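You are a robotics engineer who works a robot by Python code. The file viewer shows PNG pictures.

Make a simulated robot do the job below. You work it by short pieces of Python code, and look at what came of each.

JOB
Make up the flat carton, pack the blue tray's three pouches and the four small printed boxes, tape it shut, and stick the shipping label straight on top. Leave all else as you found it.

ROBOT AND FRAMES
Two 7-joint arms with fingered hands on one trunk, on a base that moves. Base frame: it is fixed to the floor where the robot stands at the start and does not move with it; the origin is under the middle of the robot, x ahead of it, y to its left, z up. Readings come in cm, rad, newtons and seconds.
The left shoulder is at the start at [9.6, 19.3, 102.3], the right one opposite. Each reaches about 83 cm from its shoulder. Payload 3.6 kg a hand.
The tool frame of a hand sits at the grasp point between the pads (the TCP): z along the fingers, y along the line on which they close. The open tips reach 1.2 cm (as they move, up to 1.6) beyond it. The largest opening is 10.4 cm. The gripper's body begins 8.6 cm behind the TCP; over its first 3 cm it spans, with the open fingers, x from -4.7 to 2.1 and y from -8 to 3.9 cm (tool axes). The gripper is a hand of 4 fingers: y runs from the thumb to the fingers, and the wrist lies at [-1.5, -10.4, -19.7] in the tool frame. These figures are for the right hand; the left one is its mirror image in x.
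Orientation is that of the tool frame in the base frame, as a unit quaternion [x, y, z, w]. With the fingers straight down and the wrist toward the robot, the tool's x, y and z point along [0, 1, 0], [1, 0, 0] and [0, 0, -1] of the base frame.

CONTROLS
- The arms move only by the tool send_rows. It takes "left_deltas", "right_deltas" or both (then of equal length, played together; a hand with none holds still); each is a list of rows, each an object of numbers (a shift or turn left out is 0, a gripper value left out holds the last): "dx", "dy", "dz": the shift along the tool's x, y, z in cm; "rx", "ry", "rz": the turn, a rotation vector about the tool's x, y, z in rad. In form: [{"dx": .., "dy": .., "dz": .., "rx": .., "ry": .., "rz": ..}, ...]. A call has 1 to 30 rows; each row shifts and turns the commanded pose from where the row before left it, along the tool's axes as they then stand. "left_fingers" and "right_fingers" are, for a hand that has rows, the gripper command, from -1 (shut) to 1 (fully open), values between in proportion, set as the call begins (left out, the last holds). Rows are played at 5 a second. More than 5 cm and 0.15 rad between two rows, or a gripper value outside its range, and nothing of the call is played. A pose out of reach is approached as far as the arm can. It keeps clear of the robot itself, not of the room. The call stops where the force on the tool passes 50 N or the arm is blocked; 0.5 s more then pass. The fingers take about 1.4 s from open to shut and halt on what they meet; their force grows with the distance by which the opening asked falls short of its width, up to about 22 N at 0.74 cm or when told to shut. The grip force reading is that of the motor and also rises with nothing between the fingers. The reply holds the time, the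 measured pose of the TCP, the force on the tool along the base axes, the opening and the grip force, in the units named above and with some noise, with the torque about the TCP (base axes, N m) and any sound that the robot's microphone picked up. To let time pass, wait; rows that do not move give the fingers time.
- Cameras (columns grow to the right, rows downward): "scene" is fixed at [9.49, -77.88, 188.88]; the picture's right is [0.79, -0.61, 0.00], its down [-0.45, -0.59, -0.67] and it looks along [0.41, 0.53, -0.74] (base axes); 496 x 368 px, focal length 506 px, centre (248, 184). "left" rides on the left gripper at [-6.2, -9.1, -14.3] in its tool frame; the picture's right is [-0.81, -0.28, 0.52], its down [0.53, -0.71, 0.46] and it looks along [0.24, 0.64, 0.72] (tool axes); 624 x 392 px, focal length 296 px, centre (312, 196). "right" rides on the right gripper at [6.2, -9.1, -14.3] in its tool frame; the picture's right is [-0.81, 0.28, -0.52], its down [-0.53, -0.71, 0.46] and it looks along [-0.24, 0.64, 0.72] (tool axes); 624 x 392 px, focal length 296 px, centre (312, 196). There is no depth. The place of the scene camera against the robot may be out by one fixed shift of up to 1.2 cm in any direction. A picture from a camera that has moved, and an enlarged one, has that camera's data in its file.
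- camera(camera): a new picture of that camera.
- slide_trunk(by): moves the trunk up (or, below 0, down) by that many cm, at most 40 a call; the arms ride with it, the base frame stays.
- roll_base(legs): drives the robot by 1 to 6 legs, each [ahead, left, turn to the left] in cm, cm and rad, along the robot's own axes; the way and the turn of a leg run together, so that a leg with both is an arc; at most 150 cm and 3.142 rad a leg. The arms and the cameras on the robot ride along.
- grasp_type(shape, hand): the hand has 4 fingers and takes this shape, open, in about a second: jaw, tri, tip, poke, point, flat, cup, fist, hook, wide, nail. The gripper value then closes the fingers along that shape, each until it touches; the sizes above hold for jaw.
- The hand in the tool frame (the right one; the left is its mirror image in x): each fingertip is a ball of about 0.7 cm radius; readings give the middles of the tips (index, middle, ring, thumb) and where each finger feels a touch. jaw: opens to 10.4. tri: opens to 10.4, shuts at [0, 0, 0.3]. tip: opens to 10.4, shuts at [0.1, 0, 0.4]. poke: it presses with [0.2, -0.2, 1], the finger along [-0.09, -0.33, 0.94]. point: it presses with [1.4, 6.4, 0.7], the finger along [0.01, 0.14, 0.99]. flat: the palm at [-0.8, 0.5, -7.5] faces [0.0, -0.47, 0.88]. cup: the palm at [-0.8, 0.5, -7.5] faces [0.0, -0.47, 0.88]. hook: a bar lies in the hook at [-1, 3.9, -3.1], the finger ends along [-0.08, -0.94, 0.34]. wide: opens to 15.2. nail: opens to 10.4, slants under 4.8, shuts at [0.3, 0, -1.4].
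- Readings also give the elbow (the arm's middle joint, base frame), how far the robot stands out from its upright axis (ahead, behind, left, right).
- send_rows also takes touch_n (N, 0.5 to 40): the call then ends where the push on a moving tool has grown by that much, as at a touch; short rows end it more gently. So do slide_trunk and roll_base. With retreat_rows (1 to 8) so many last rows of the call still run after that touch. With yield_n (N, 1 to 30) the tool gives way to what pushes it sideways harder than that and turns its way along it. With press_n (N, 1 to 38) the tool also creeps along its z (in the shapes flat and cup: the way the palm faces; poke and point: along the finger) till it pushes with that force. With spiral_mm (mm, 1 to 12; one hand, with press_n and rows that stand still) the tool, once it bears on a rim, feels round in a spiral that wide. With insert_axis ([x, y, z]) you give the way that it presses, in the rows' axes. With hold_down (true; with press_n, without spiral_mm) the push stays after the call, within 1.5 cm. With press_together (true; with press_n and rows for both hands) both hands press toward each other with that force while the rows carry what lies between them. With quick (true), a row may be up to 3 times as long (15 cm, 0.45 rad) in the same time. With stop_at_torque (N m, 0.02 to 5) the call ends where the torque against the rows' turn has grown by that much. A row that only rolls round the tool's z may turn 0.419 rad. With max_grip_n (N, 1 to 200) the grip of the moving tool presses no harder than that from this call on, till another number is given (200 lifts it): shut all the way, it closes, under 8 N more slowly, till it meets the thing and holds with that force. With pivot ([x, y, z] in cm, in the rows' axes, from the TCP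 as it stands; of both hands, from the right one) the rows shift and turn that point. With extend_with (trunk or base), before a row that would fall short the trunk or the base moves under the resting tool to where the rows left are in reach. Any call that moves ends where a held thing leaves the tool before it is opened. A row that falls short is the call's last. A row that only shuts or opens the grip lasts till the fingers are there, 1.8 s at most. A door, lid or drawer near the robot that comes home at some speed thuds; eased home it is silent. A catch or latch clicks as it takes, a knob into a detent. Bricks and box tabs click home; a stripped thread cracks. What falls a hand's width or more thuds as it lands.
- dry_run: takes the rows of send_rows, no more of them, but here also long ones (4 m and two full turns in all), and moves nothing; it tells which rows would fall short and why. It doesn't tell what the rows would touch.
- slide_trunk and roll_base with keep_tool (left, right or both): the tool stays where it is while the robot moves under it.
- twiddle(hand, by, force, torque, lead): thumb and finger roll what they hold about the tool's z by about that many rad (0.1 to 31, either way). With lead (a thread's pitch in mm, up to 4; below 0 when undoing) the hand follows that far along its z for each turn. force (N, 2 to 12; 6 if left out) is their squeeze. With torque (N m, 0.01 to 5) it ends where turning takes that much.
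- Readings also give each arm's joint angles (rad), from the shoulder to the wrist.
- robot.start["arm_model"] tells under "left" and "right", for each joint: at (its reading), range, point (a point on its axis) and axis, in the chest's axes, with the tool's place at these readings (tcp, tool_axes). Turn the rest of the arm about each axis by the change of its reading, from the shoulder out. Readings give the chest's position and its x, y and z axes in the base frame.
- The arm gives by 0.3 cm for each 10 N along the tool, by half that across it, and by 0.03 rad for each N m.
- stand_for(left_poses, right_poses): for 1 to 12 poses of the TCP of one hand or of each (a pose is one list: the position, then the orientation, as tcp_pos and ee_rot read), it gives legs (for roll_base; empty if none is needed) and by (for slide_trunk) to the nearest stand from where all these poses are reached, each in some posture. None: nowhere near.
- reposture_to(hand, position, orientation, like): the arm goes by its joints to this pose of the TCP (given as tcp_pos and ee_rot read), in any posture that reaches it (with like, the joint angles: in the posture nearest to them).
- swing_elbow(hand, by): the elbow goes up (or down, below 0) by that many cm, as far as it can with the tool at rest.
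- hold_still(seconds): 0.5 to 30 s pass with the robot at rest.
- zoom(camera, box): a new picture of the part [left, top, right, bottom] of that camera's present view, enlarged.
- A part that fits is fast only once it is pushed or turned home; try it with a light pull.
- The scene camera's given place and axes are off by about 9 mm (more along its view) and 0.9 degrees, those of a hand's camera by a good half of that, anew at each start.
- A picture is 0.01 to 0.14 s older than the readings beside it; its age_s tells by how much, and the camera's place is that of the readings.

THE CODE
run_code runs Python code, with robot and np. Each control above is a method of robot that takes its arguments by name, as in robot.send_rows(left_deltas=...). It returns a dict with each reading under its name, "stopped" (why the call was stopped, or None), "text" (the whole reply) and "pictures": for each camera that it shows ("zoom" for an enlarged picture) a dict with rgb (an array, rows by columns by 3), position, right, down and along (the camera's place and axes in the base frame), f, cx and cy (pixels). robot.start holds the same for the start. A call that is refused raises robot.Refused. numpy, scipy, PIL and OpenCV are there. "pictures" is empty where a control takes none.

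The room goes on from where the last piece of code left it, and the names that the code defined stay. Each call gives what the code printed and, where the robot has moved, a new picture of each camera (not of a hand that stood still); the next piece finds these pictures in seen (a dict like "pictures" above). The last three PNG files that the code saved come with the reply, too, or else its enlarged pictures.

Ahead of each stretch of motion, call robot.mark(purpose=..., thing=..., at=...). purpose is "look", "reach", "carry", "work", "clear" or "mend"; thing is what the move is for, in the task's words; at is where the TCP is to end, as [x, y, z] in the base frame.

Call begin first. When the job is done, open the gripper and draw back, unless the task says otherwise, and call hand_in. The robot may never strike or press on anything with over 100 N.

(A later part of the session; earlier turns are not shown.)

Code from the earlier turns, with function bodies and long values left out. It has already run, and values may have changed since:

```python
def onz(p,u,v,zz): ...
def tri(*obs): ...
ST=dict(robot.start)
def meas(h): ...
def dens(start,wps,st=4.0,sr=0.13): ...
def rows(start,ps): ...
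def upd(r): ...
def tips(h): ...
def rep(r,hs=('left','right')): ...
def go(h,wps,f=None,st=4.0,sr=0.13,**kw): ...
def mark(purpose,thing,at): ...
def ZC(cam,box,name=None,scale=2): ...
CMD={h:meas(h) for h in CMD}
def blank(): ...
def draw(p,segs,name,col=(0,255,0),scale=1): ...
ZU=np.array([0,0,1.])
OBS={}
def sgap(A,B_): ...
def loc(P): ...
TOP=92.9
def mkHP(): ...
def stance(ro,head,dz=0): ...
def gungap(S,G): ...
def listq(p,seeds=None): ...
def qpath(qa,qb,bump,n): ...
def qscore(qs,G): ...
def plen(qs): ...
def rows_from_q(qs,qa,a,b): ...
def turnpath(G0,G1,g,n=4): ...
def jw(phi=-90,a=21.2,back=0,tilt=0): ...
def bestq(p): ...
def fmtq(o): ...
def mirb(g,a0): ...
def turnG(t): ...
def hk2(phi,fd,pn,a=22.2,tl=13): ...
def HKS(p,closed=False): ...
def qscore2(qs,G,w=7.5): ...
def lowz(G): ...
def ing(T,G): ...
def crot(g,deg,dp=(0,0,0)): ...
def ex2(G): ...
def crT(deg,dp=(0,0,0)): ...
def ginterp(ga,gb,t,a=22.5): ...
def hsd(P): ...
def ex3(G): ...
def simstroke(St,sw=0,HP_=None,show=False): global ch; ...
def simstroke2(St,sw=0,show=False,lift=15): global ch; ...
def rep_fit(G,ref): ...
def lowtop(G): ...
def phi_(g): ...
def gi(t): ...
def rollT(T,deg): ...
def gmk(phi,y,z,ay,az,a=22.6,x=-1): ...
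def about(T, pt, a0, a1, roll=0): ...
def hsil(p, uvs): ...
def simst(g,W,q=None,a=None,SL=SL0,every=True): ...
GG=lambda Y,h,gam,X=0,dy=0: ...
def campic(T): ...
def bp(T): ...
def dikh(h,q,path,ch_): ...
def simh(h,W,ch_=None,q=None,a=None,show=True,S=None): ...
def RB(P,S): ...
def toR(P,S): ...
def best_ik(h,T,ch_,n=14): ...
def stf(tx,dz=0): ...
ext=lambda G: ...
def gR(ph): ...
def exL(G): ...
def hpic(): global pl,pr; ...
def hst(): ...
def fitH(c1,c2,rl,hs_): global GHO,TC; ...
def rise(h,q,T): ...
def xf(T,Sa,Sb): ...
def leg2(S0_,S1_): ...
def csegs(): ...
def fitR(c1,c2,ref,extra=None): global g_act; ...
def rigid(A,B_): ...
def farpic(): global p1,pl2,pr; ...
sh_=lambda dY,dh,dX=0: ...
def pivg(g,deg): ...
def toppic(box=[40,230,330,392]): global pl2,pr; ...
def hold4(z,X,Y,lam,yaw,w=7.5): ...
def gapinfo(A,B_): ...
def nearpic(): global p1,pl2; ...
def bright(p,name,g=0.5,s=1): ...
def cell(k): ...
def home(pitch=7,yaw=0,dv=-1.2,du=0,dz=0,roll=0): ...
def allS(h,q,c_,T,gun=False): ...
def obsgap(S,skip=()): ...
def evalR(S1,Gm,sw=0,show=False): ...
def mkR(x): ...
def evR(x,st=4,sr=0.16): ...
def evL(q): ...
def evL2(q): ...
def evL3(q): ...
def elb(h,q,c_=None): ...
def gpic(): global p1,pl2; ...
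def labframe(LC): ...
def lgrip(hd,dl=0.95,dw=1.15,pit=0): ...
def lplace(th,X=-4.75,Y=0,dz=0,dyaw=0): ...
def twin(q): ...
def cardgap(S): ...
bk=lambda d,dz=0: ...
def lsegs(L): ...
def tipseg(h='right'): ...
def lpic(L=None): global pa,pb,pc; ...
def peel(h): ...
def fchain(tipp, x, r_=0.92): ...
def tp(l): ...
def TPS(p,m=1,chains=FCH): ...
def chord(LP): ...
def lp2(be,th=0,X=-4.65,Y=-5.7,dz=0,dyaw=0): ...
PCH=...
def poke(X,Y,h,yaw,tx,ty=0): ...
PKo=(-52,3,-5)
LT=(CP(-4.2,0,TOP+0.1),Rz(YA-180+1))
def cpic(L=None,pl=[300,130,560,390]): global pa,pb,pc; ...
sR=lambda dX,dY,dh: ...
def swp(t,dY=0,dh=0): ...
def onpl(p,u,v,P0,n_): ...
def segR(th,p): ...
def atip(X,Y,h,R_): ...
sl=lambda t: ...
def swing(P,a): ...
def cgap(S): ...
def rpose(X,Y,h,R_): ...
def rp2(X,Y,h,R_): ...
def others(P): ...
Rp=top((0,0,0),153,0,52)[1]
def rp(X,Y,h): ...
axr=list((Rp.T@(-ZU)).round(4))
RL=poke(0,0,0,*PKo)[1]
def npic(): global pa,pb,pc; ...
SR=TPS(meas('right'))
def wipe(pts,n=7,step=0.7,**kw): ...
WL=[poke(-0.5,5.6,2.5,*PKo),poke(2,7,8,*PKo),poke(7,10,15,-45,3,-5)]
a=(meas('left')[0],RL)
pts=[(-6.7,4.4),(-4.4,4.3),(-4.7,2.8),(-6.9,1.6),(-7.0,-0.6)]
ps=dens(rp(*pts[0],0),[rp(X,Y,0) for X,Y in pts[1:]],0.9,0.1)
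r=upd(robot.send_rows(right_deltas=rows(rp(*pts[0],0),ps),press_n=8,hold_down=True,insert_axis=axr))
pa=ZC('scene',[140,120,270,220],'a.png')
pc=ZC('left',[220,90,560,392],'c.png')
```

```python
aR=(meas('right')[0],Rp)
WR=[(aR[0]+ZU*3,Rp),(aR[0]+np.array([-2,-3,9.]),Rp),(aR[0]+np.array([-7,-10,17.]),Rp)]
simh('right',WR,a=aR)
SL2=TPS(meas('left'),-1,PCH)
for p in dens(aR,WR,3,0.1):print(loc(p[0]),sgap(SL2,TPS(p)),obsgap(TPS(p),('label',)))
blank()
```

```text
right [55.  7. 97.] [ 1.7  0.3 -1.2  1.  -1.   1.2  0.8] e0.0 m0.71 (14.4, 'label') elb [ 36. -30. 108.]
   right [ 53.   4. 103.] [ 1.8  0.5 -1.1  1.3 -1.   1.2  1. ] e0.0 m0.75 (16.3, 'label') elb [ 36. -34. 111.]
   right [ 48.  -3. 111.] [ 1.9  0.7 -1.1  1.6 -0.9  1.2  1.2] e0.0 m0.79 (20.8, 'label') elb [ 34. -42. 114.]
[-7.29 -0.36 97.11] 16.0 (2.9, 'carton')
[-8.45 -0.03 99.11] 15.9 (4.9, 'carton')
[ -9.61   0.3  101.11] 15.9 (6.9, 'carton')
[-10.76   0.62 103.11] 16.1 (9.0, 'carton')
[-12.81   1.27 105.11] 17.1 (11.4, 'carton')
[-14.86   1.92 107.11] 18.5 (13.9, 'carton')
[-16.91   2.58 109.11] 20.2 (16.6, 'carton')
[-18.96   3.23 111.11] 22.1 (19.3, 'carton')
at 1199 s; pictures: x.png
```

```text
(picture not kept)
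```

```python
CMD['right']=aR
mark('clear','shipping label',WR[-1][0])
r=go('right',WR[:1],st=1.5,quiet=True)
r=go('right',WR[1:],f=1,st=3.0,max_grip_n=200)
CMD['right']=(meas('right')[0],Rp)
pa=ZC('scene',[148,122,268,228],'a.png');pb=ZC('right',[60,60,460,392],'b.png');pc=ZC('left',[270,100,530,345],'c.png')
```

```text
t 1203.0 stopped: None
  right p [ 47.63  -2.59 110.89] err [-0.08  0.09 -0.22] 0.3deg F [0.59 0.1  0.4 ] M [ 0.03  0.01 -0.02] gap 9.63 grip 0.1 
      q [ 1.87  0.71 -1.05  1.62 -0.95  1.21  1.19] elbow [ 34.12 -41.62 113.31]
  > right joints allow a turn about the tool's z of: [1.222, -3.665]
  > stops so far: 1
at 1205 s; pictures: scene, right, a.png, b.png, c.png
```

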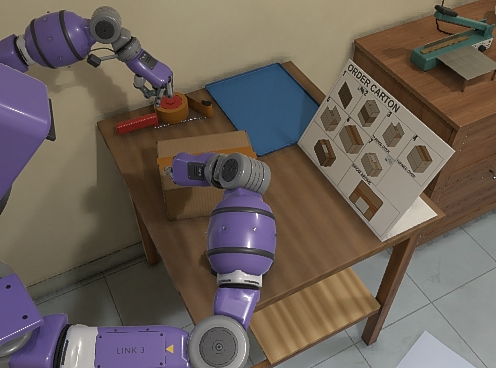

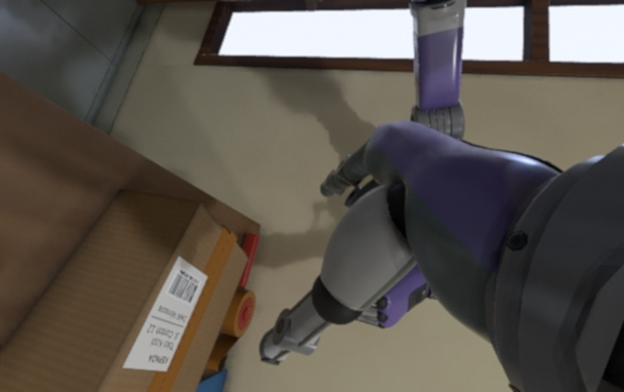

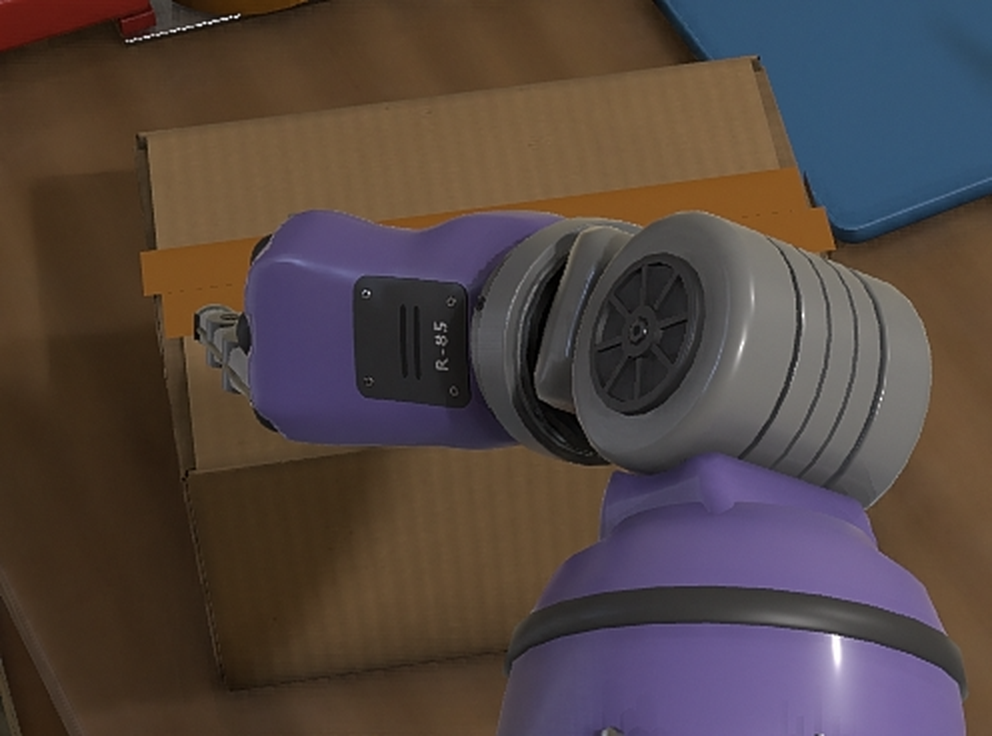

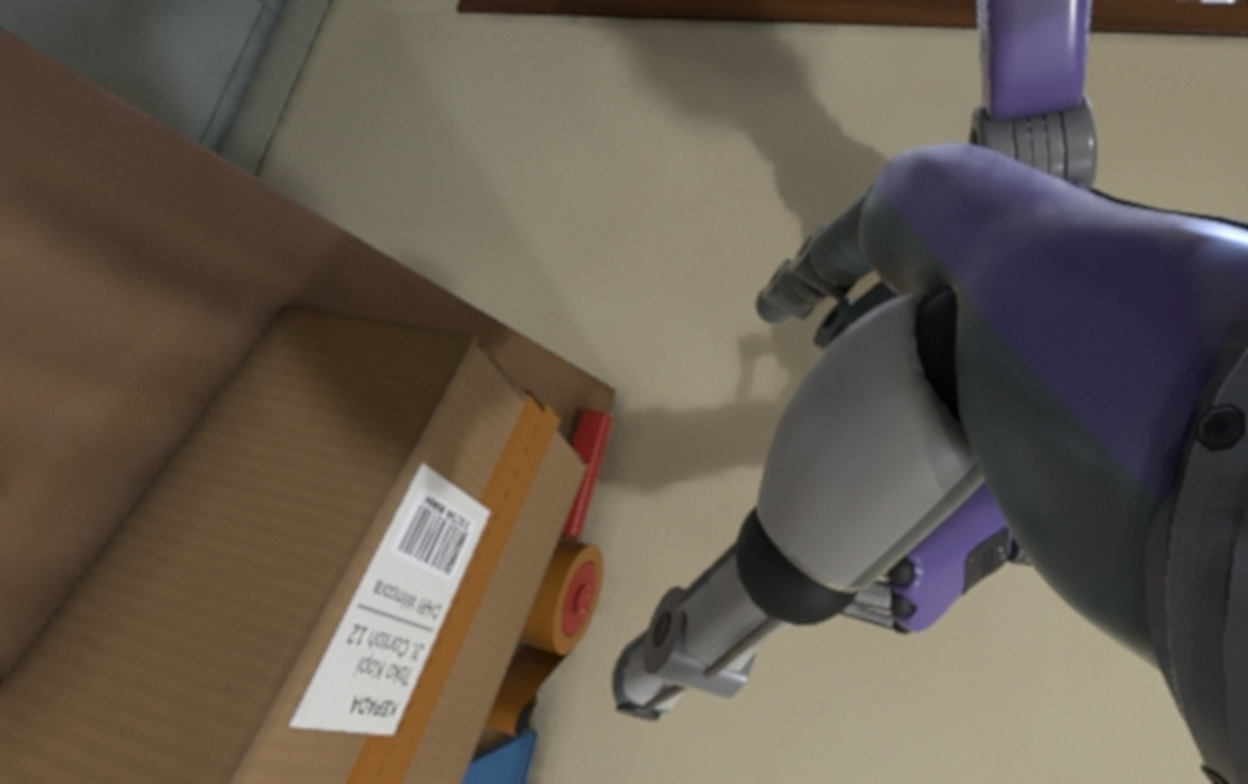

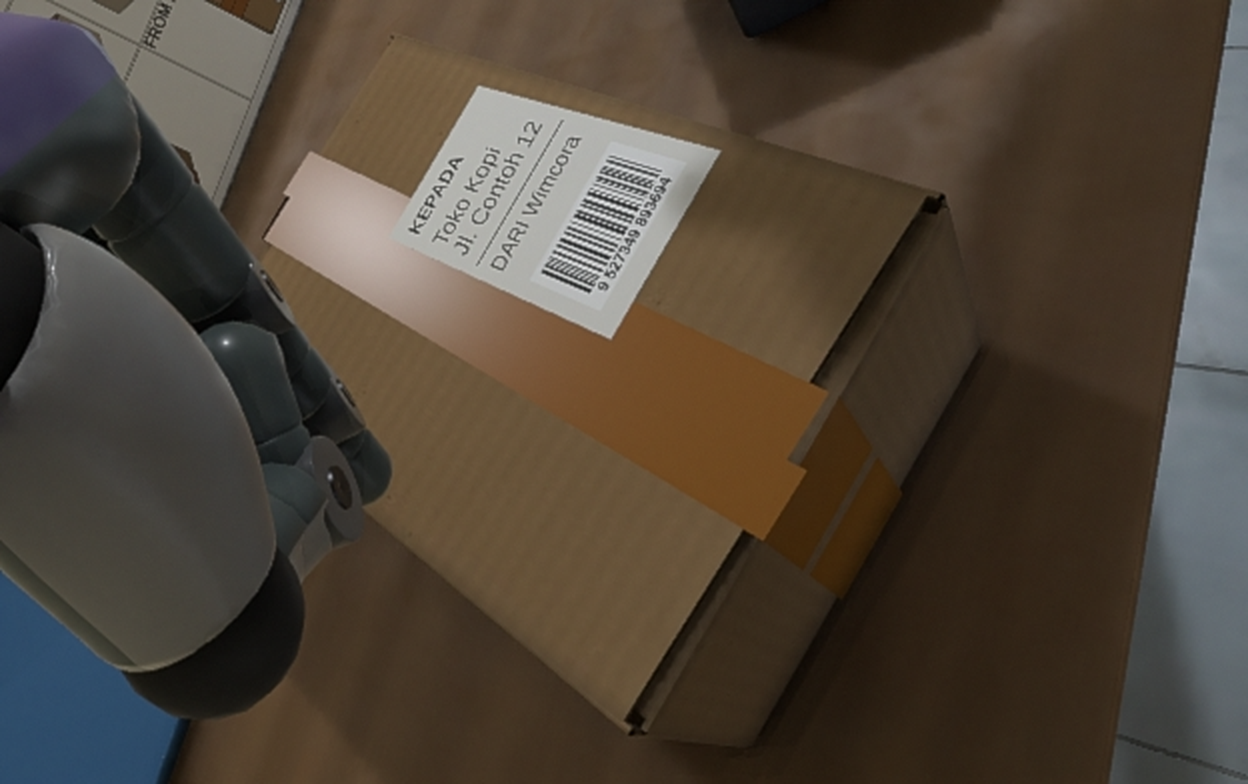

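```python
for nm,uv in (('B',(478,86)),('C',(721,151)),('D',(612,339)),('A',(391,242)),('cFR',(393,37)),('cNR',(938,193)),('cNL',(630,731))):
    print(nm,loc(onz(pc,*uv,TOP+0.1)))
P_={nm:onz(pc,*uv,TOP+0.1) for nm,uv in (('B',(478,86)),('C',(721,151)),('D',(612,339)),('A',(391,242)),('cFR',(393,37)),('cNR',(938,193)),('cNL',(630,731)))}
an=lambda a,b:np.degrees(np.arctan2(*(P_[a]-P_[b])[[1,0]]))
print('label',an('B','C'),an('A','D'),'carton',an('cFR','cNR'))
p1=ZC('right',[190,215,260,275],'a.png');p2=ZC('right',[130,330,200,392],'b.png');p3=ZC('scene',[222,140,262,168],'c.png')
```

```text
B [-6.46 -6.84 93.  ]
C [-6.89  4.61 93.  ]
D [ 0.67  4.92 93.  ]
A [ 1.24 -6.27 93.  ]
cFR [ -7.48 -13.25  93.  ]
cNR [-7.64 11.42 93.  ]
cNL [10.69 12.15 93.  ]
label -15.742811993073817 -15.00623948283394 carton -17.556029679251083
at 1209 s; pictures: a.png, b.png, c.png
```

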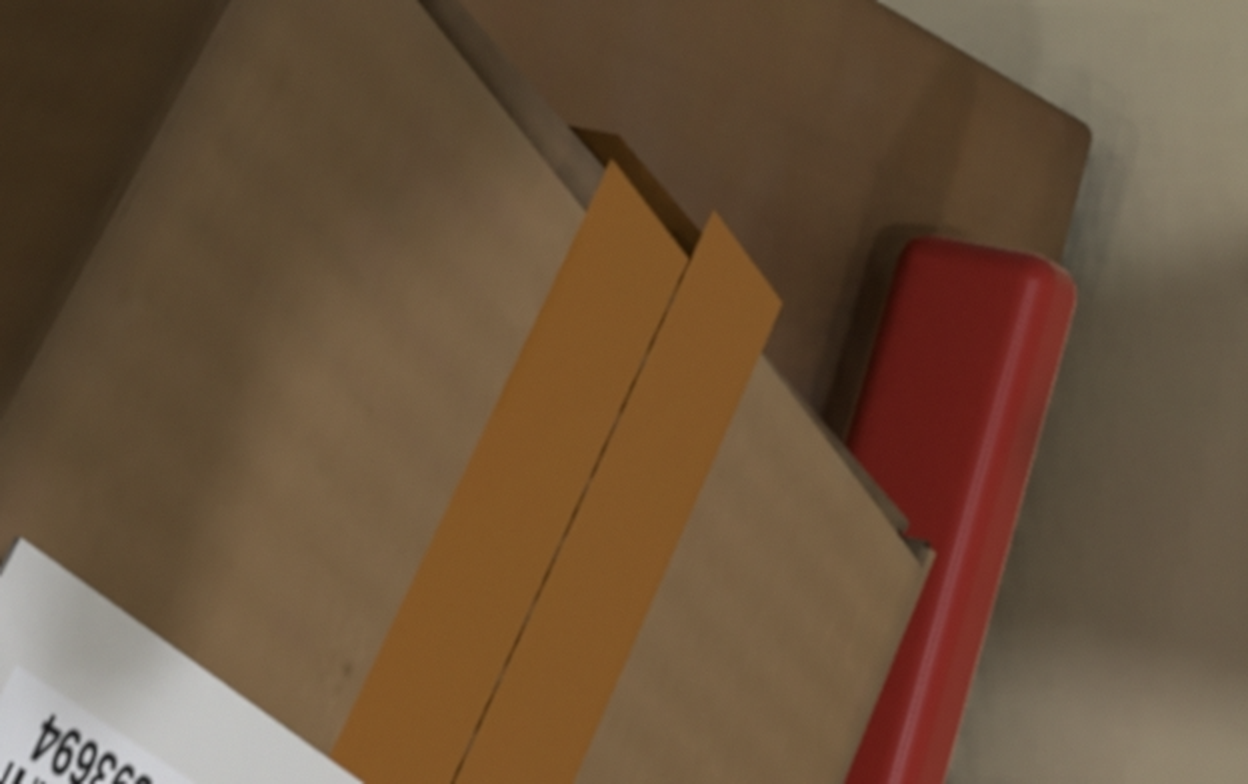

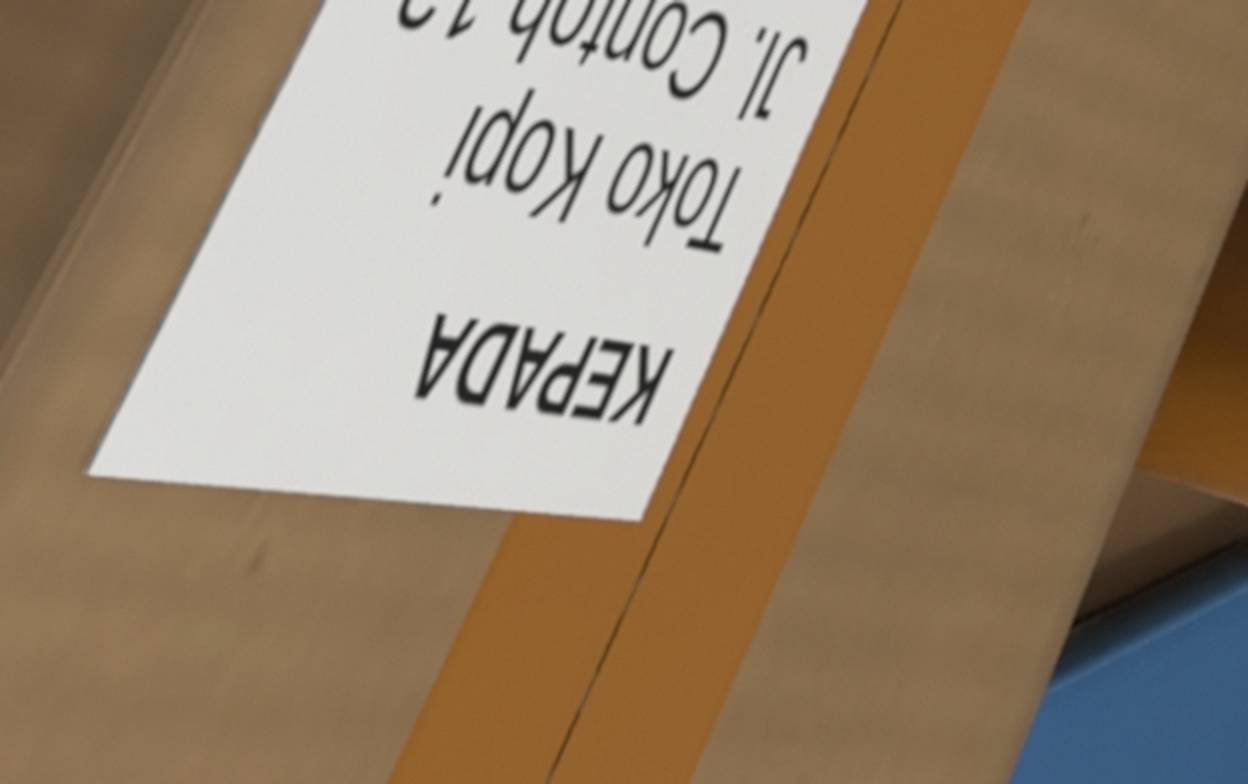

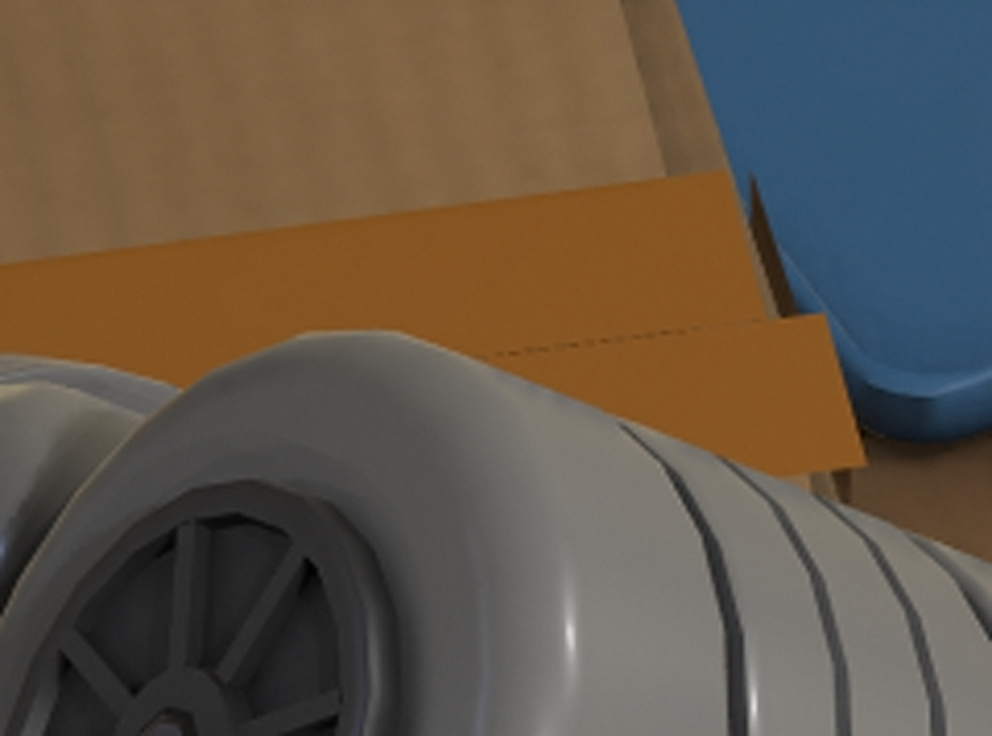

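```python
print([k for k in ST if not k.startswith(('left_','right_'))]);print({k:ST[k] for k in ST if 'sound' in k or 'hear' in k})
print(loc(tri((p2,88,475),(pc,478,86))[0]),tri((p2,88,475),(pc,478,86))[1])
for nm,o in (('A',((p2,641,521),(pc,391,242))),('C',((p1,20,538),(pc,721,151))),('tapeR_near',((p1,613,160),(pc,828,391))),('tapeR_seam',((p1,690,258),(pc,788,459))),('tapeL_seam',((p1,715,210),(pc,807,470))),('tapeL_near',((p1,782,303),(pc,763,541)))):
    X_,e=tri(*o);print(nm,loc(X_),e)
q1=ZC('left',[400,215,480,290],'a.png');q2=ZC('left',[310,135,370,190],'b.png');q3=ZC('scene',[100,55,460,300],'c.png')
```

```text
['stopped', 'text', 'clock', 'trunk travel left (down, up)', 'robot x, y, heading', 'stands out', 'chest position', 'chest axes', 'pictures', 'arm_model', "left joints allow a turn about the tool's z of", "right joints allow a turn about the tool's z of", 'stopped in row 8 (left hand)', 'stopped in row 7 (right hand)', 'stopped in row 13 (left hand)', 'stopped in row 7 (left hand)', 'stopped in row 2 (left hand)', 'stopped in row 3 (left hand)', 'stopped in row 10 (right hand)', 'stopped in row 4 (left hand)', 'the left forearm leant on something, up to 35 N', 'stops so far', 'stopped (left hand)', 'stopped in row 6 (right hand)', 'heard', 'stopped in row 9 (right hand)', 'the left forearm leant on something, up to 14 N', 'taken', 'stopped in row 5 (left hand)', 'stopped in row 4 (right hand)']
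{'heard': 'snap'}
[-6.43 -6.74 93.09] [0.01, 0.01]
A [ 1.25 -6.39 92.96] [0.06, 0.06]
C [-6.87  4.62 93.04] [0.02, 0.02]
tapeR_near [-0.84 11.78 93.03] [0.0, 0.0]
tapeR_seam [ 1.5  11.82 93.03] [0.03, 0.03]
tapeL_seam [ 1.52 12.45 93.06] [0.01, 0.01]
tapeL_near [ 3.93 12.46 93.01] [0.0, 0.0]
at 1213 s; pictures: a.png, b.png, c.png
```

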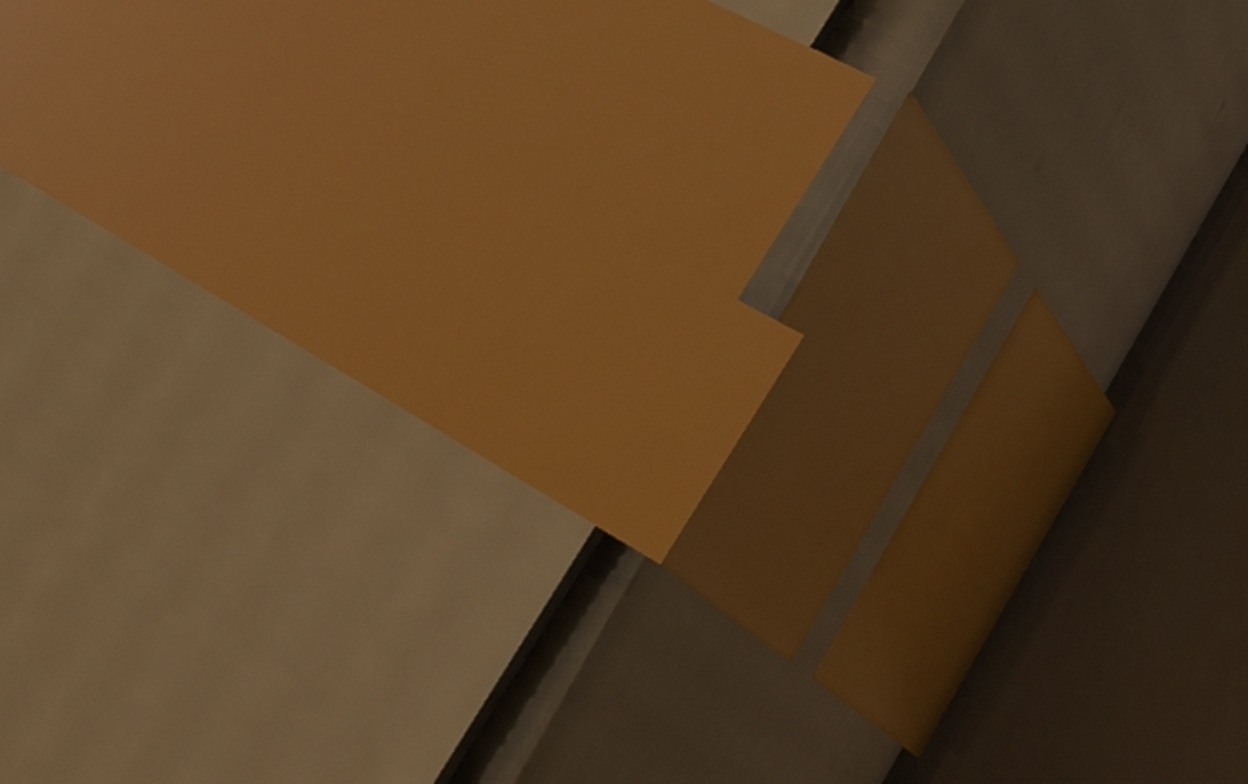

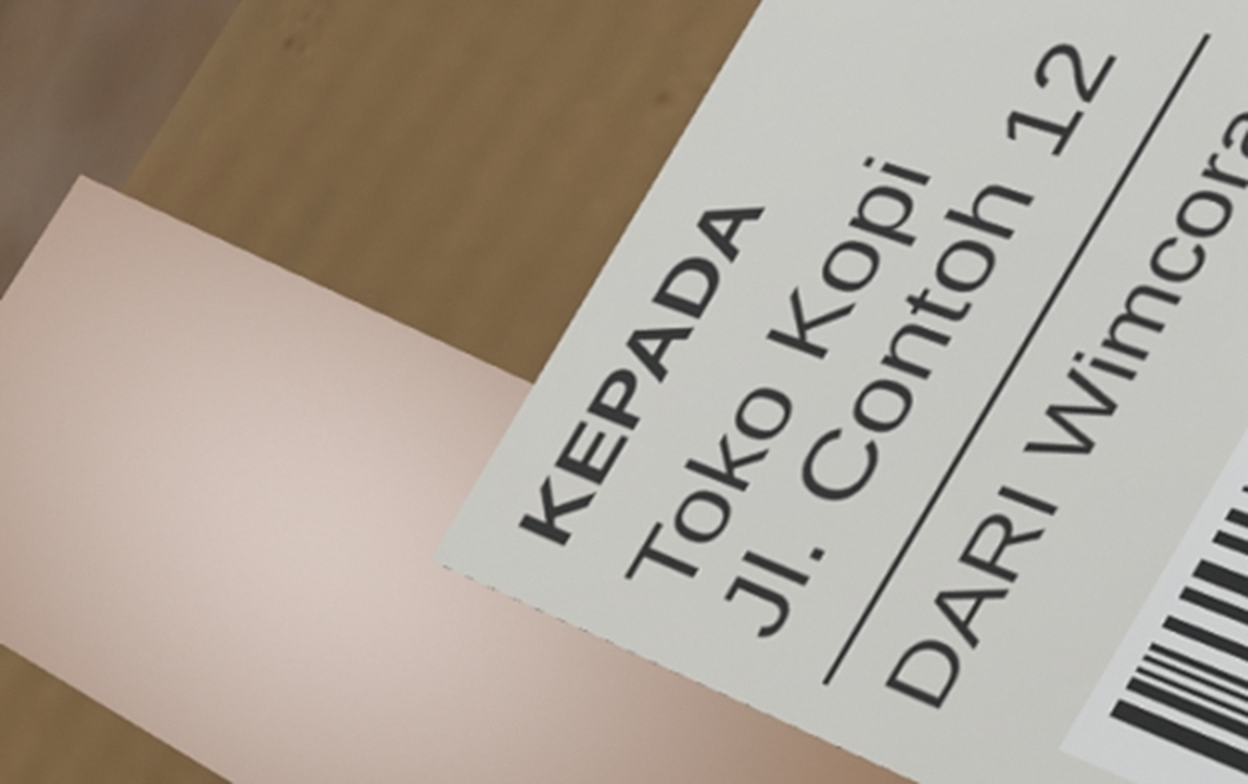

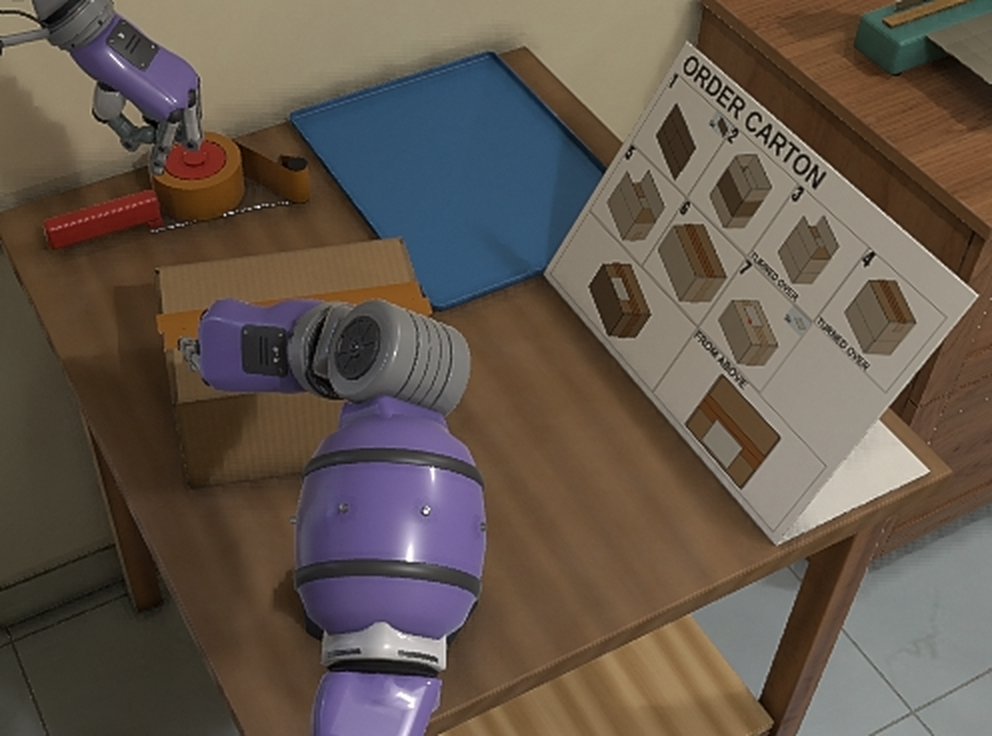

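```python
import linecache,re
ks=sorted([k for k in linecache.cache if re.fullmatch(r'code\d+',str(k))],key=lambda s:int(s[4:]))
print(len(ks),ks[:2],ks[-2:])
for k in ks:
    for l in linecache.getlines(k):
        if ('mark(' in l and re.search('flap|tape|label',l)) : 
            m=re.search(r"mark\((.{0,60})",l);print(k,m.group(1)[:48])
```

```text
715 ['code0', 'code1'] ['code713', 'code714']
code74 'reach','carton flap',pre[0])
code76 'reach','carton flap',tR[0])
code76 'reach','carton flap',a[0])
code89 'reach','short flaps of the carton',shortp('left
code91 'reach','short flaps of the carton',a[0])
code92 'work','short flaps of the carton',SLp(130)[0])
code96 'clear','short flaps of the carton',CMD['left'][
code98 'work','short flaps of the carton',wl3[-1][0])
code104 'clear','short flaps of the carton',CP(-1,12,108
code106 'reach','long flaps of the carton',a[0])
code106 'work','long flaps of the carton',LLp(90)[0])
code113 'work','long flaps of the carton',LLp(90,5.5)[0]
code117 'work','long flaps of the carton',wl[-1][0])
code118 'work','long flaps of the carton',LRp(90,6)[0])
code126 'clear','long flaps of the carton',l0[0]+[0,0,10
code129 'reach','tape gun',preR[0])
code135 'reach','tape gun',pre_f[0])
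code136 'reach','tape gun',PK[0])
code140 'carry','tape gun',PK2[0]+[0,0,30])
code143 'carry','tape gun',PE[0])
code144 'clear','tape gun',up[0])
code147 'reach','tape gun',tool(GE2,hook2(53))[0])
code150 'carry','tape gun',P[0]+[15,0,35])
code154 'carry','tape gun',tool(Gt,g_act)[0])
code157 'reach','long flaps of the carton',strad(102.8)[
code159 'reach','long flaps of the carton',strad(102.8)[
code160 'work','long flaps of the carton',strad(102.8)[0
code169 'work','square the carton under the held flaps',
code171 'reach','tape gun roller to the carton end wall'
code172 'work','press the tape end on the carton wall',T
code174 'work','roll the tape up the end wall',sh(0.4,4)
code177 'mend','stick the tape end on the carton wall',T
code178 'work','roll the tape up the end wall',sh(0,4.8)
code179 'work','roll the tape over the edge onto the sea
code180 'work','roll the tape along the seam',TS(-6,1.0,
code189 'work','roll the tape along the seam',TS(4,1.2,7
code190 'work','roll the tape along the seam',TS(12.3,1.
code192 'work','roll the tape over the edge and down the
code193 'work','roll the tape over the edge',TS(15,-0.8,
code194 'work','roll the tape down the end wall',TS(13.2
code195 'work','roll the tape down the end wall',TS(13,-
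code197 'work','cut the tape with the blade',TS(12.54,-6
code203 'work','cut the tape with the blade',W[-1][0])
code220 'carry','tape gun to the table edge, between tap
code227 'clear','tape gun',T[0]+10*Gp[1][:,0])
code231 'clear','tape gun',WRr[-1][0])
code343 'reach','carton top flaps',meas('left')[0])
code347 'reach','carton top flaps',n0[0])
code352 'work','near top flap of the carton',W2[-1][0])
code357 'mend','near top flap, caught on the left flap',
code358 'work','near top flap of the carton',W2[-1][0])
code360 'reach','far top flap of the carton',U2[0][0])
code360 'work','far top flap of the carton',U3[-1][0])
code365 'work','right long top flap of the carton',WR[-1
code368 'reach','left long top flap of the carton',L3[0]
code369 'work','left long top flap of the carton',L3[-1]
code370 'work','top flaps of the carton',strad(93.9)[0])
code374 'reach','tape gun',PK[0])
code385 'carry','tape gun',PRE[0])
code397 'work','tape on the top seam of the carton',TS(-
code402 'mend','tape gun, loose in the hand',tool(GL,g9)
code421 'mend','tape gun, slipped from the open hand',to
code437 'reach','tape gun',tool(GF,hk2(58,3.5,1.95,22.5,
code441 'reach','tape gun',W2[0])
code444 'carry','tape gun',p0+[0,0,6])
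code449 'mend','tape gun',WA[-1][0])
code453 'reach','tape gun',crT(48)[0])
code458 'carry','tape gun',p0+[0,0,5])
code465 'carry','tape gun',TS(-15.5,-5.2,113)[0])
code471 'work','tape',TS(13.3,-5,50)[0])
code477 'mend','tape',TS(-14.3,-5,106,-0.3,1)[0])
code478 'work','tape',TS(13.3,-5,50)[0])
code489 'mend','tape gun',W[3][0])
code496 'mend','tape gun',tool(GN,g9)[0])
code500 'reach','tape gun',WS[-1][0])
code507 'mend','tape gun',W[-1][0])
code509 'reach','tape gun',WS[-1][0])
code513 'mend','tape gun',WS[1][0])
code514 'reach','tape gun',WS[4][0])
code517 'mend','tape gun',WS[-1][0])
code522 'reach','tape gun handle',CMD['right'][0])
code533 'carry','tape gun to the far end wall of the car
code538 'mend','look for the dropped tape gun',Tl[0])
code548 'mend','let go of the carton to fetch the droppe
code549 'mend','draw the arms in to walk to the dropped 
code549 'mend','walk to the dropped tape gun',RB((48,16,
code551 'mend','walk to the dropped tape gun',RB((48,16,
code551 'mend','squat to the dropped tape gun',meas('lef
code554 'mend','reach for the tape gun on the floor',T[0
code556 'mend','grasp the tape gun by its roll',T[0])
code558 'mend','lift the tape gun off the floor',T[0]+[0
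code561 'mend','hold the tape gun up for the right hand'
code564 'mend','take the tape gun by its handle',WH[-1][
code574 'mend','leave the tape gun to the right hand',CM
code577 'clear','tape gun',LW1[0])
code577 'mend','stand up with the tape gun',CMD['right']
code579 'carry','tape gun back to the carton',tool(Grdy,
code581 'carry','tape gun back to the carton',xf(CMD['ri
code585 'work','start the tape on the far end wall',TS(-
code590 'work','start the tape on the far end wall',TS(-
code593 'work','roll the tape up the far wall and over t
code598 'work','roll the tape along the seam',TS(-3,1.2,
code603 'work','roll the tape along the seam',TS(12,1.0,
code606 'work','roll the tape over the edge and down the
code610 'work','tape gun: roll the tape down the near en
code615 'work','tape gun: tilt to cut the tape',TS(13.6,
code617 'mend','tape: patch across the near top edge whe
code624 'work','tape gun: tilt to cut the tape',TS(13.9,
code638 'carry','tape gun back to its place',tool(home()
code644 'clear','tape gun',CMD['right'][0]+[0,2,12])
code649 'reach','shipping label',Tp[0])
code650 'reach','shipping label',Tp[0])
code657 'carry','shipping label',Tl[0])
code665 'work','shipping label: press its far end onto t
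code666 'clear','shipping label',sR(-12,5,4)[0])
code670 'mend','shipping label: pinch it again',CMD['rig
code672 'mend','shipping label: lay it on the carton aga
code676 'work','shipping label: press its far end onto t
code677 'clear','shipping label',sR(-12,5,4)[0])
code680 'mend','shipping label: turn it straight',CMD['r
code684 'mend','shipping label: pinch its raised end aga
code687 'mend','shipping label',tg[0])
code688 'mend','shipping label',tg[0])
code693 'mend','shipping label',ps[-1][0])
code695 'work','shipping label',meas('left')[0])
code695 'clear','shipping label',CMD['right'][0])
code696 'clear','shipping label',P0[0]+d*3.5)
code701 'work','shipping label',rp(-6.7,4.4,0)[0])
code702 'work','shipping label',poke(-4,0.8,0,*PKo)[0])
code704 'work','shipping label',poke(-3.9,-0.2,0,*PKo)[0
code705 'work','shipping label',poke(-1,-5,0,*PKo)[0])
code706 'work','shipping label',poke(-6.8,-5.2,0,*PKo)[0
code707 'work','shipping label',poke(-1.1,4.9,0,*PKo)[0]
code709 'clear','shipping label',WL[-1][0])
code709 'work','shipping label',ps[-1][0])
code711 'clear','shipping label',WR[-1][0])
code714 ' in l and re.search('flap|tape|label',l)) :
at 1213 s; pictures: none, as the robot has not moved
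```

```python
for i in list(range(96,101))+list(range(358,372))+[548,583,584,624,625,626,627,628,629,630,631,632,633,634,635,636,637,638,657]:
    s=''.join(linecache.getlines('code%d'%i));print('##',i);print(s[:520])
import glob,os
print([(f,int(os.path.getmtime(f))%100000) for f in glob.glob('*.png')])
```

```text
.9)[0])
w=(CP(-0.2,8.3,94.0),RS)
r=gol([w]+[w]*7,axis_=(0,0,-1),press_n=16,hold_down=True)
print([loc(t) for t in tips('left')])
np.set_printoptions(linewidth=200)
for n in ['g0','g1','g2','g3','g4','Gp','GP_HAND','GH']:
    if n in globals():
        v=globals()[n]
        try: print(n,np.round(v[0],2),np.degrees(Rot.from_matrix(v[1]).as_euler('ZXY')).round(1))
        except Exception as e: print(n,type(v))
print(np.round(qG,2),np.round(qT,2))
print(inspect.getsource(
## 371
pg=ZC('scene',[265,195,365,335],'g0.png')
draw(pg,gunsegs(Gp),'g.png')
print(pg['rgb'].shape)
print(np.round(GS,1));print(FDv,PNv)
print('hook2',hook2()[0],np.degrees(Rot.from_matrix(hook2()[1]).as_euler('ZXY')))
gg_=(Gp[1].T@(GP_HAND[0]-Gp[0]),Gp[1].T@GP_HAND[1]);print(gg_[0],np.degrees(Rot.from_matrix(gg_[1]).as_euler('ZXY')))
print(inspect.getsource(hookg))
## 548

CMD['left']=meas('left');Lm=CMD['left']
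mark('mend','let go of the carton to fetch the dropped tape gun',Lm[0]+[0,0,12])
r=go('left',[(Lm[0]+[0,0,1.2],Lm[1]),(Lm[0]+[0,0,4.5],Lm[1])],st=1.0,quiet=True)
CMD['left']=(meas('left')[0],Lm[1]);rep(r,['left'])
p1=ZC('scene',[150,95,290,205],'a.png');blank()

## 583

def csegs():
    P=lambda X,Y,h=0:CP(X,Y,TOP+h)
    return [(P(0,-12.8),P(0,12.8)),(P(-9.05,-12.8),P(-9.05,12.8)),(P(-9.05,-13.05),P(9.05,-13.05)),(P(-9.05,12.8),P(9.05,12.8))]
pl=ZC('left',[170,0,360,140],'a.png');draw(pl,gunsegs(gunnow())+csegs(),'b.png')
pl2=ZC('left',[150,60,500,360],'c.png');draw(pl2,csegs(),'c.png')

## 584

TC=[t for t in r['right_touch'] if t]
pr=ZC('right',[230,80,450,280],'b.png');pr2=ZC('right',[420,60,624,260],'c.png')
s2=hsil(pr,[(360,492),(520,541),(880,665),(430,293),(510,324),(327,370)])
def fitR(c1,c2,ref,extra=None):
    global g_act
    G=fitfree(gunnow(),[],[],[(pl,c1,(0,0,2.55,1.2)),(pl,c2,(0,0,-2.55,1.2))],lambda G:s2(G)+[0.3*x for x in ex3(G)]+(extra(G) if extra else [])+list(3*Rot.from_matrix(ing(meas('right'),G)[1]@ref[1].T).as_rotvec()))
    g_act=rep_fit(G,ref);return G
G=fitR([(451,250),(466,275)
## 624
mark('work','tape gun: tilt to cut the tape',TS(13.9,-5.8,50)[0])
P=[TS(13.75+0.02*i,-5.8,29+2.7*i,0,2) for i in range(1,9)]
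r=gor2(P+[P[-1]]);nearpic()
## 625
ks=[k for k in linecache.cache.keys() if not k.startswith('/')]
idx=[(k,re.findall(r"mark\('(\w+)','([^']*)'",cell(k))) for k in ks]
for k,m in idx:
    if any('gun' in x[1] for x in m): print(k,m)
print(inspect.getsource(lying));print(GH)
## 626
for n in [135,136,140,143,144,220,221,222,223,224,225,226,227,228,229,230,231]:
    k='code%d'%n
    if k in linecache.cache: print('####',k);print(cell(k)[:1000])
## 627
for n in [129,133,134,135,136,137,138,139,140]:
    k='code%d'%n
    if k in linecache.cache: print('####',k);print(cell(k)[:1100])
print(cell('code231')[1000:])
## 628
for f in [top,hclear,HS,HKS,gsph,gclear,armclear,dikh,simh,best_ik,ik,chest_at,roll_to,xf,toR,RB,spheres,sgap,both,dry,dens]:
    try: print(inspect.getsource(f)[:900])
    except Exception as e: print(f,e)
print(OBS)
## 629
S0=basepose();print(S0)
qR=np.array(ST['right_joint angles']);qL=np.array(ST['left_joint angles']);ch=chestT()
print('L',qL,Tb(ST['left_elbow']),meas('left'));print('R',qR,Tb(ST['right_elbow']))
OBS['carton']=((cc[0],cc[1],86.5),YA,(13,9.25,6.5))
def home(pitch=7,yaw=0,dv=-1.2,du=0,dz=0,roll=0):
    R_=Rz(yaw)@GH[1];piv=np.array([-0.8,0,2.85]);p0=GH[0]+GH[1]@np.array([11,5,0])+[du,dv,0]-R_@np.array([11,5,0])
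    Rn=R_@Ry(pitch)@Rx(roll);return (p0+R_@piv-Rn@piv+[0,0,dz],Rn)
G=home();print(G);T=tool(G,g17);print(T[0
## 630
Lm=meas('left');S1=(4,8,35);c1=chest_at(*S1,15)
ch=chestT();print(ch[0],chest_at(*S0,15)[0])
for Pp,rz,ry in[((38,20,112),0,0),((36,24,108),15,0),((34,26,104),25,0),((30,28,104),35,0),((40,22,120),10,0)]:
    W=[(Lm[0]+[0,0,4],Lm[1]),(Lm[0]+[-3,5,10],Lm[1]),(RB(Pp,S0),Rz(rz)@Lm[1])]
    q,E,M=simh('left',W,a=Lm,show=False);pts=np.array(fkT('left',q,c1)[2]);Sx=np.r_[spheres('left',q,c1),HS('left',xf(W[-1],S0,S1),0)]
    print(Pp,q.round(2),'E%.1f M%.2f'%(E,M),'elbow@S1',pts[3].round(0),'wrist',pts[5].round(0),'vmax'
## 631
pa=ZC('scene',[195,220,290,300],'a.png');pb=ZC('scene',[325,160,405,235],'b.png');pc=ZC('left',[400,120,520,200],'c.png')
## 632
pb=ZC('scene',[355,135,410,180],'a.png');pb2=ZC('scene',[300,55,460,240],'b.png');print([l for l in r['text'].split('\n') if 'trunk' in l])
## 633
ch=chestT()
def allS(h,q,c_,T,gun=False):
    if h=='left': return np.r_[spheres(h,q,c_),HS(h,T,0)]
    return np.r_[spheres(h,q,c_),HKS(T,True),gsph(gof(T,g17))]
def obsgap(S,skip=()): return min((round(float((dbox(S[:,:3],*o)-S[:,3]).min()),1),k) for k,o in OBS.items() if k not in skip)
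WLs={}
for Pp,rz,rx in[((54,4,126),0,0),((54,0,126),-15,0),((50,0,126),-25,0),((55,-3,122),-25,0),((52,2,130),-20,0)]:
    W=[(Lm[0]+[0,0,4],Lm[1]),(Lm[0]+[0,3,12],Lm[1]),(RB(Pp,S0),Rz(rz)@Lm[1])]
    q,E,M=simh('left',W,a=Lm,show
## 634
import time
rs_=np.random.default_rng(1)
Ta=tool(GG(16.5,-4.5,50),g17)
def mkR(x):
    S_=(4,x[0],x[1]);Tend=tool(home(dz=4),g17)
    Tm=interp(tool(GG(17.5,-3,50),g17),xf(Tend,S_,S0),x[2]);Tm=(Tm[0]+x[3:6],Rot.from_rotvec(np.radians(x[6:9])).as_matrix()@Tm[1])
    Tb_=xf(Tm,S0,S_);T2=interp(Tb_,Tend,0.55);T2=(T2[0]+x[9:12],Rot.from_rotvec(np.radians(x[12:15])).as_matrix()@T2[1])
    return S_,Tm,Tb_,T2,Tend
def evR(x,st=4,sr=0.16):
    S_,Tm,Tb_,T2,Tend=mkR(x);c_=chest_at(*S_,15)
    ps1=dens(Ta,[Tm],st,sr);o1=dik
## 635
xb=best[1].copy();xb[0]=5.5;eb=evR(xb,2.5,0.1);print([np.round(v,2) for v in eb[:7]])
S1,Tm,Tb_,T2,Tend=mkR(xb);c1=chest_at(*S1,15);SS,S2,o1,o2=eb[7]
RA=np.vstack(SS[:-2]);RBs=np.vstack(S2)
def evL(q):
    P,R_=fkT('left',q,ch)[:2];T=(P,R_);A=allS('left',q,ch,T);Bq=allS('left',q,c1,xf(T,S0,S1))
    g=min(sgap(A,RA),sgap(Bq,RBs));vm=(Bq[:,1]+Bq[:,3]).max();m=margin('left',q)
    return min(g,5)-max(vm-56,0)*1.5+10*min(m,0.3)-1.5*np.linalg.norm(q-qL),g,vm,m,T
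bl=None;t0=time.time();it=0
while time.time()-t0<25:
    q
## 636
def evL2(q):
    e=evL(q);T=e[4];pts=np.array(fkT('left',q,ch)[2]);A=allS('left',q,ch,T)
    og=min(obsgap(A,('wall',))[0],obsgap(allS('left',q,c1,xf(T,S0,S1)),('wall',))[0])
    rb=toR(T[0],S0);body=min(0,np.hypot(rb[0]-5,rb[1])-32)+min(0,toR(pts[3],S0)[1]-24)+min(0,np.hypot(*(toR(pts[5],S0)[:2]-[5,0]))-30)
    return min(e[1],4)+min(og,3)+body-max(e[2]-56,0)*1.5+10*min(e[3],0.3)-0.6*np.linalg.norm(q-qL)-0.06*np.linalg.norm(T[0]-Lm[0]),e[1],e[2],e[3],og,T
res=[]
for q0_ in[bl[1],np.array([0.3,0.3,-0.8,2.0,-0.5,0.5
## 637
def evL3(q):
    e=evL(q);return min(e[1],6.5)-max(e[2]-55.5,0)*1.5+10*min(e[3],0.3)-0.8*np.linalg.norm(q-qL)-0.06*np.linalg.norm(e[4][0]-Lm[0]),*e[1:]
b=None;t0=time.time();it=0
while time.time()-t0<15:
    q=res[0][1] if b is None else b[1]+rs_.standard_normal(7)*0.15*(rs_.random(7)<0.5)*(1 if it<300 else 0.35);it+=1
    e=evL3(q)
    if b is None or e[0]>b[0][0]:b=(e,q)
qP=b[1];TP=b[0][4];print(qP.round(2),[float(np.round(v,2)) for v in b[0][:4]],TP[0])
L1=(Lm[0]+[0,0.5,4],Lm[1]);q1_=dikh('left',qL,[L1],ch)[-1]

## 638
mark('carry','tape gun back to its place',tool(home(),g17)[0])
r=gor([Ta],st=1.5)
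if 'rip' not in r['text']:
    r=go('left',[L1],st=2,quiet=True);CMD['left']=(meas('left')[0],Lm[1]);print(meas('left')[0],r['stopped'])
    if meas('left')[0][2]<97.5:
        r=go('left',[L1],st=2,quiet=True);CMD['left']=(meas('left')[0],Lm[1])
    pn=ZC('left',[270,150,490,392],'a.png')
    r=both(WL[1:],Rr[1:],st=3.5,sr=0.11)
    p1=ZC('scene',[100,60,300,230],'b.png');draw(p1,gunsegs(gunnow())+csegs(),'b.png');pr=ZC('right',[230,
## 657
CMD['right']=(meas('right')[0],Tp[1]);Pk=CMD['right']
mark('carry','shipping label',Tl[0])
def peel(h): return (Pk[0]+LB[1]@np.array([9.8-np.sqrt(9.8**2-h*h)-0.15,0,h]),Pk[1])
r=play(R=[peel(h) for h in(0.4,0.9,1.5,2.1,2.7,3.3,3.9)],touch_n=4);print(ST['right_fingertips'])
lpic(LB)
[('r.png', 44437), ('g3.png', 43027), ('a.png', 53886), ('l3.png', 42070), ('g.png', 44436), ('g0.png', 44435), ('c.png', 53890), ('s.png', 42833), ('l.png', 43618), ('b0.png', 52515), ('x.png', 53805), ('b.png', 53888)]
at 1213 s; pictures: none, as the robot has not moved
```

```python
mark('clear','carton',meas('left')[0])
r=upd(robot.grasp_type(shape='jaw',hand='left'));rep(r)
pa=ZC('scene',[90,50,460,330],'a.png');pc=ZC('left',[150,0,624,392],'c.png');pb=ZC('right',[0,120,330,392],'b.png')
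```

```text
t 1213.8 stopped: None
  left p [ 49.5   24.56 108.54] err [ 0.11  0.04 -0.01] 0.2deg F [-0.3   0.56  0.7 ] M [ 0.03  0.02 -0.01] gap 9.44 grip 0.0 
      q [ 2.33  0.92 -1.6   1.38 -1.22  1.22  2.59] elbow [ 14.84  36.08 122.35]
  right p [ 47.66  -2.55 110.85] err [ 0.03  0.05 -0.04] 0.3deg F [-1.2 -0.1 -0.1] M [-0.    0.01  0.  ] gap 9.63 grip 0.0 
      q [ 1.87  0.71 -1.05  1.62 -0.95  1.22  1.19] elbow [ 34.12 -41.62 113.31]
  > stops so far: 1
at 1216 s; pictures: scene, left, a.png, c.png, b.png
```

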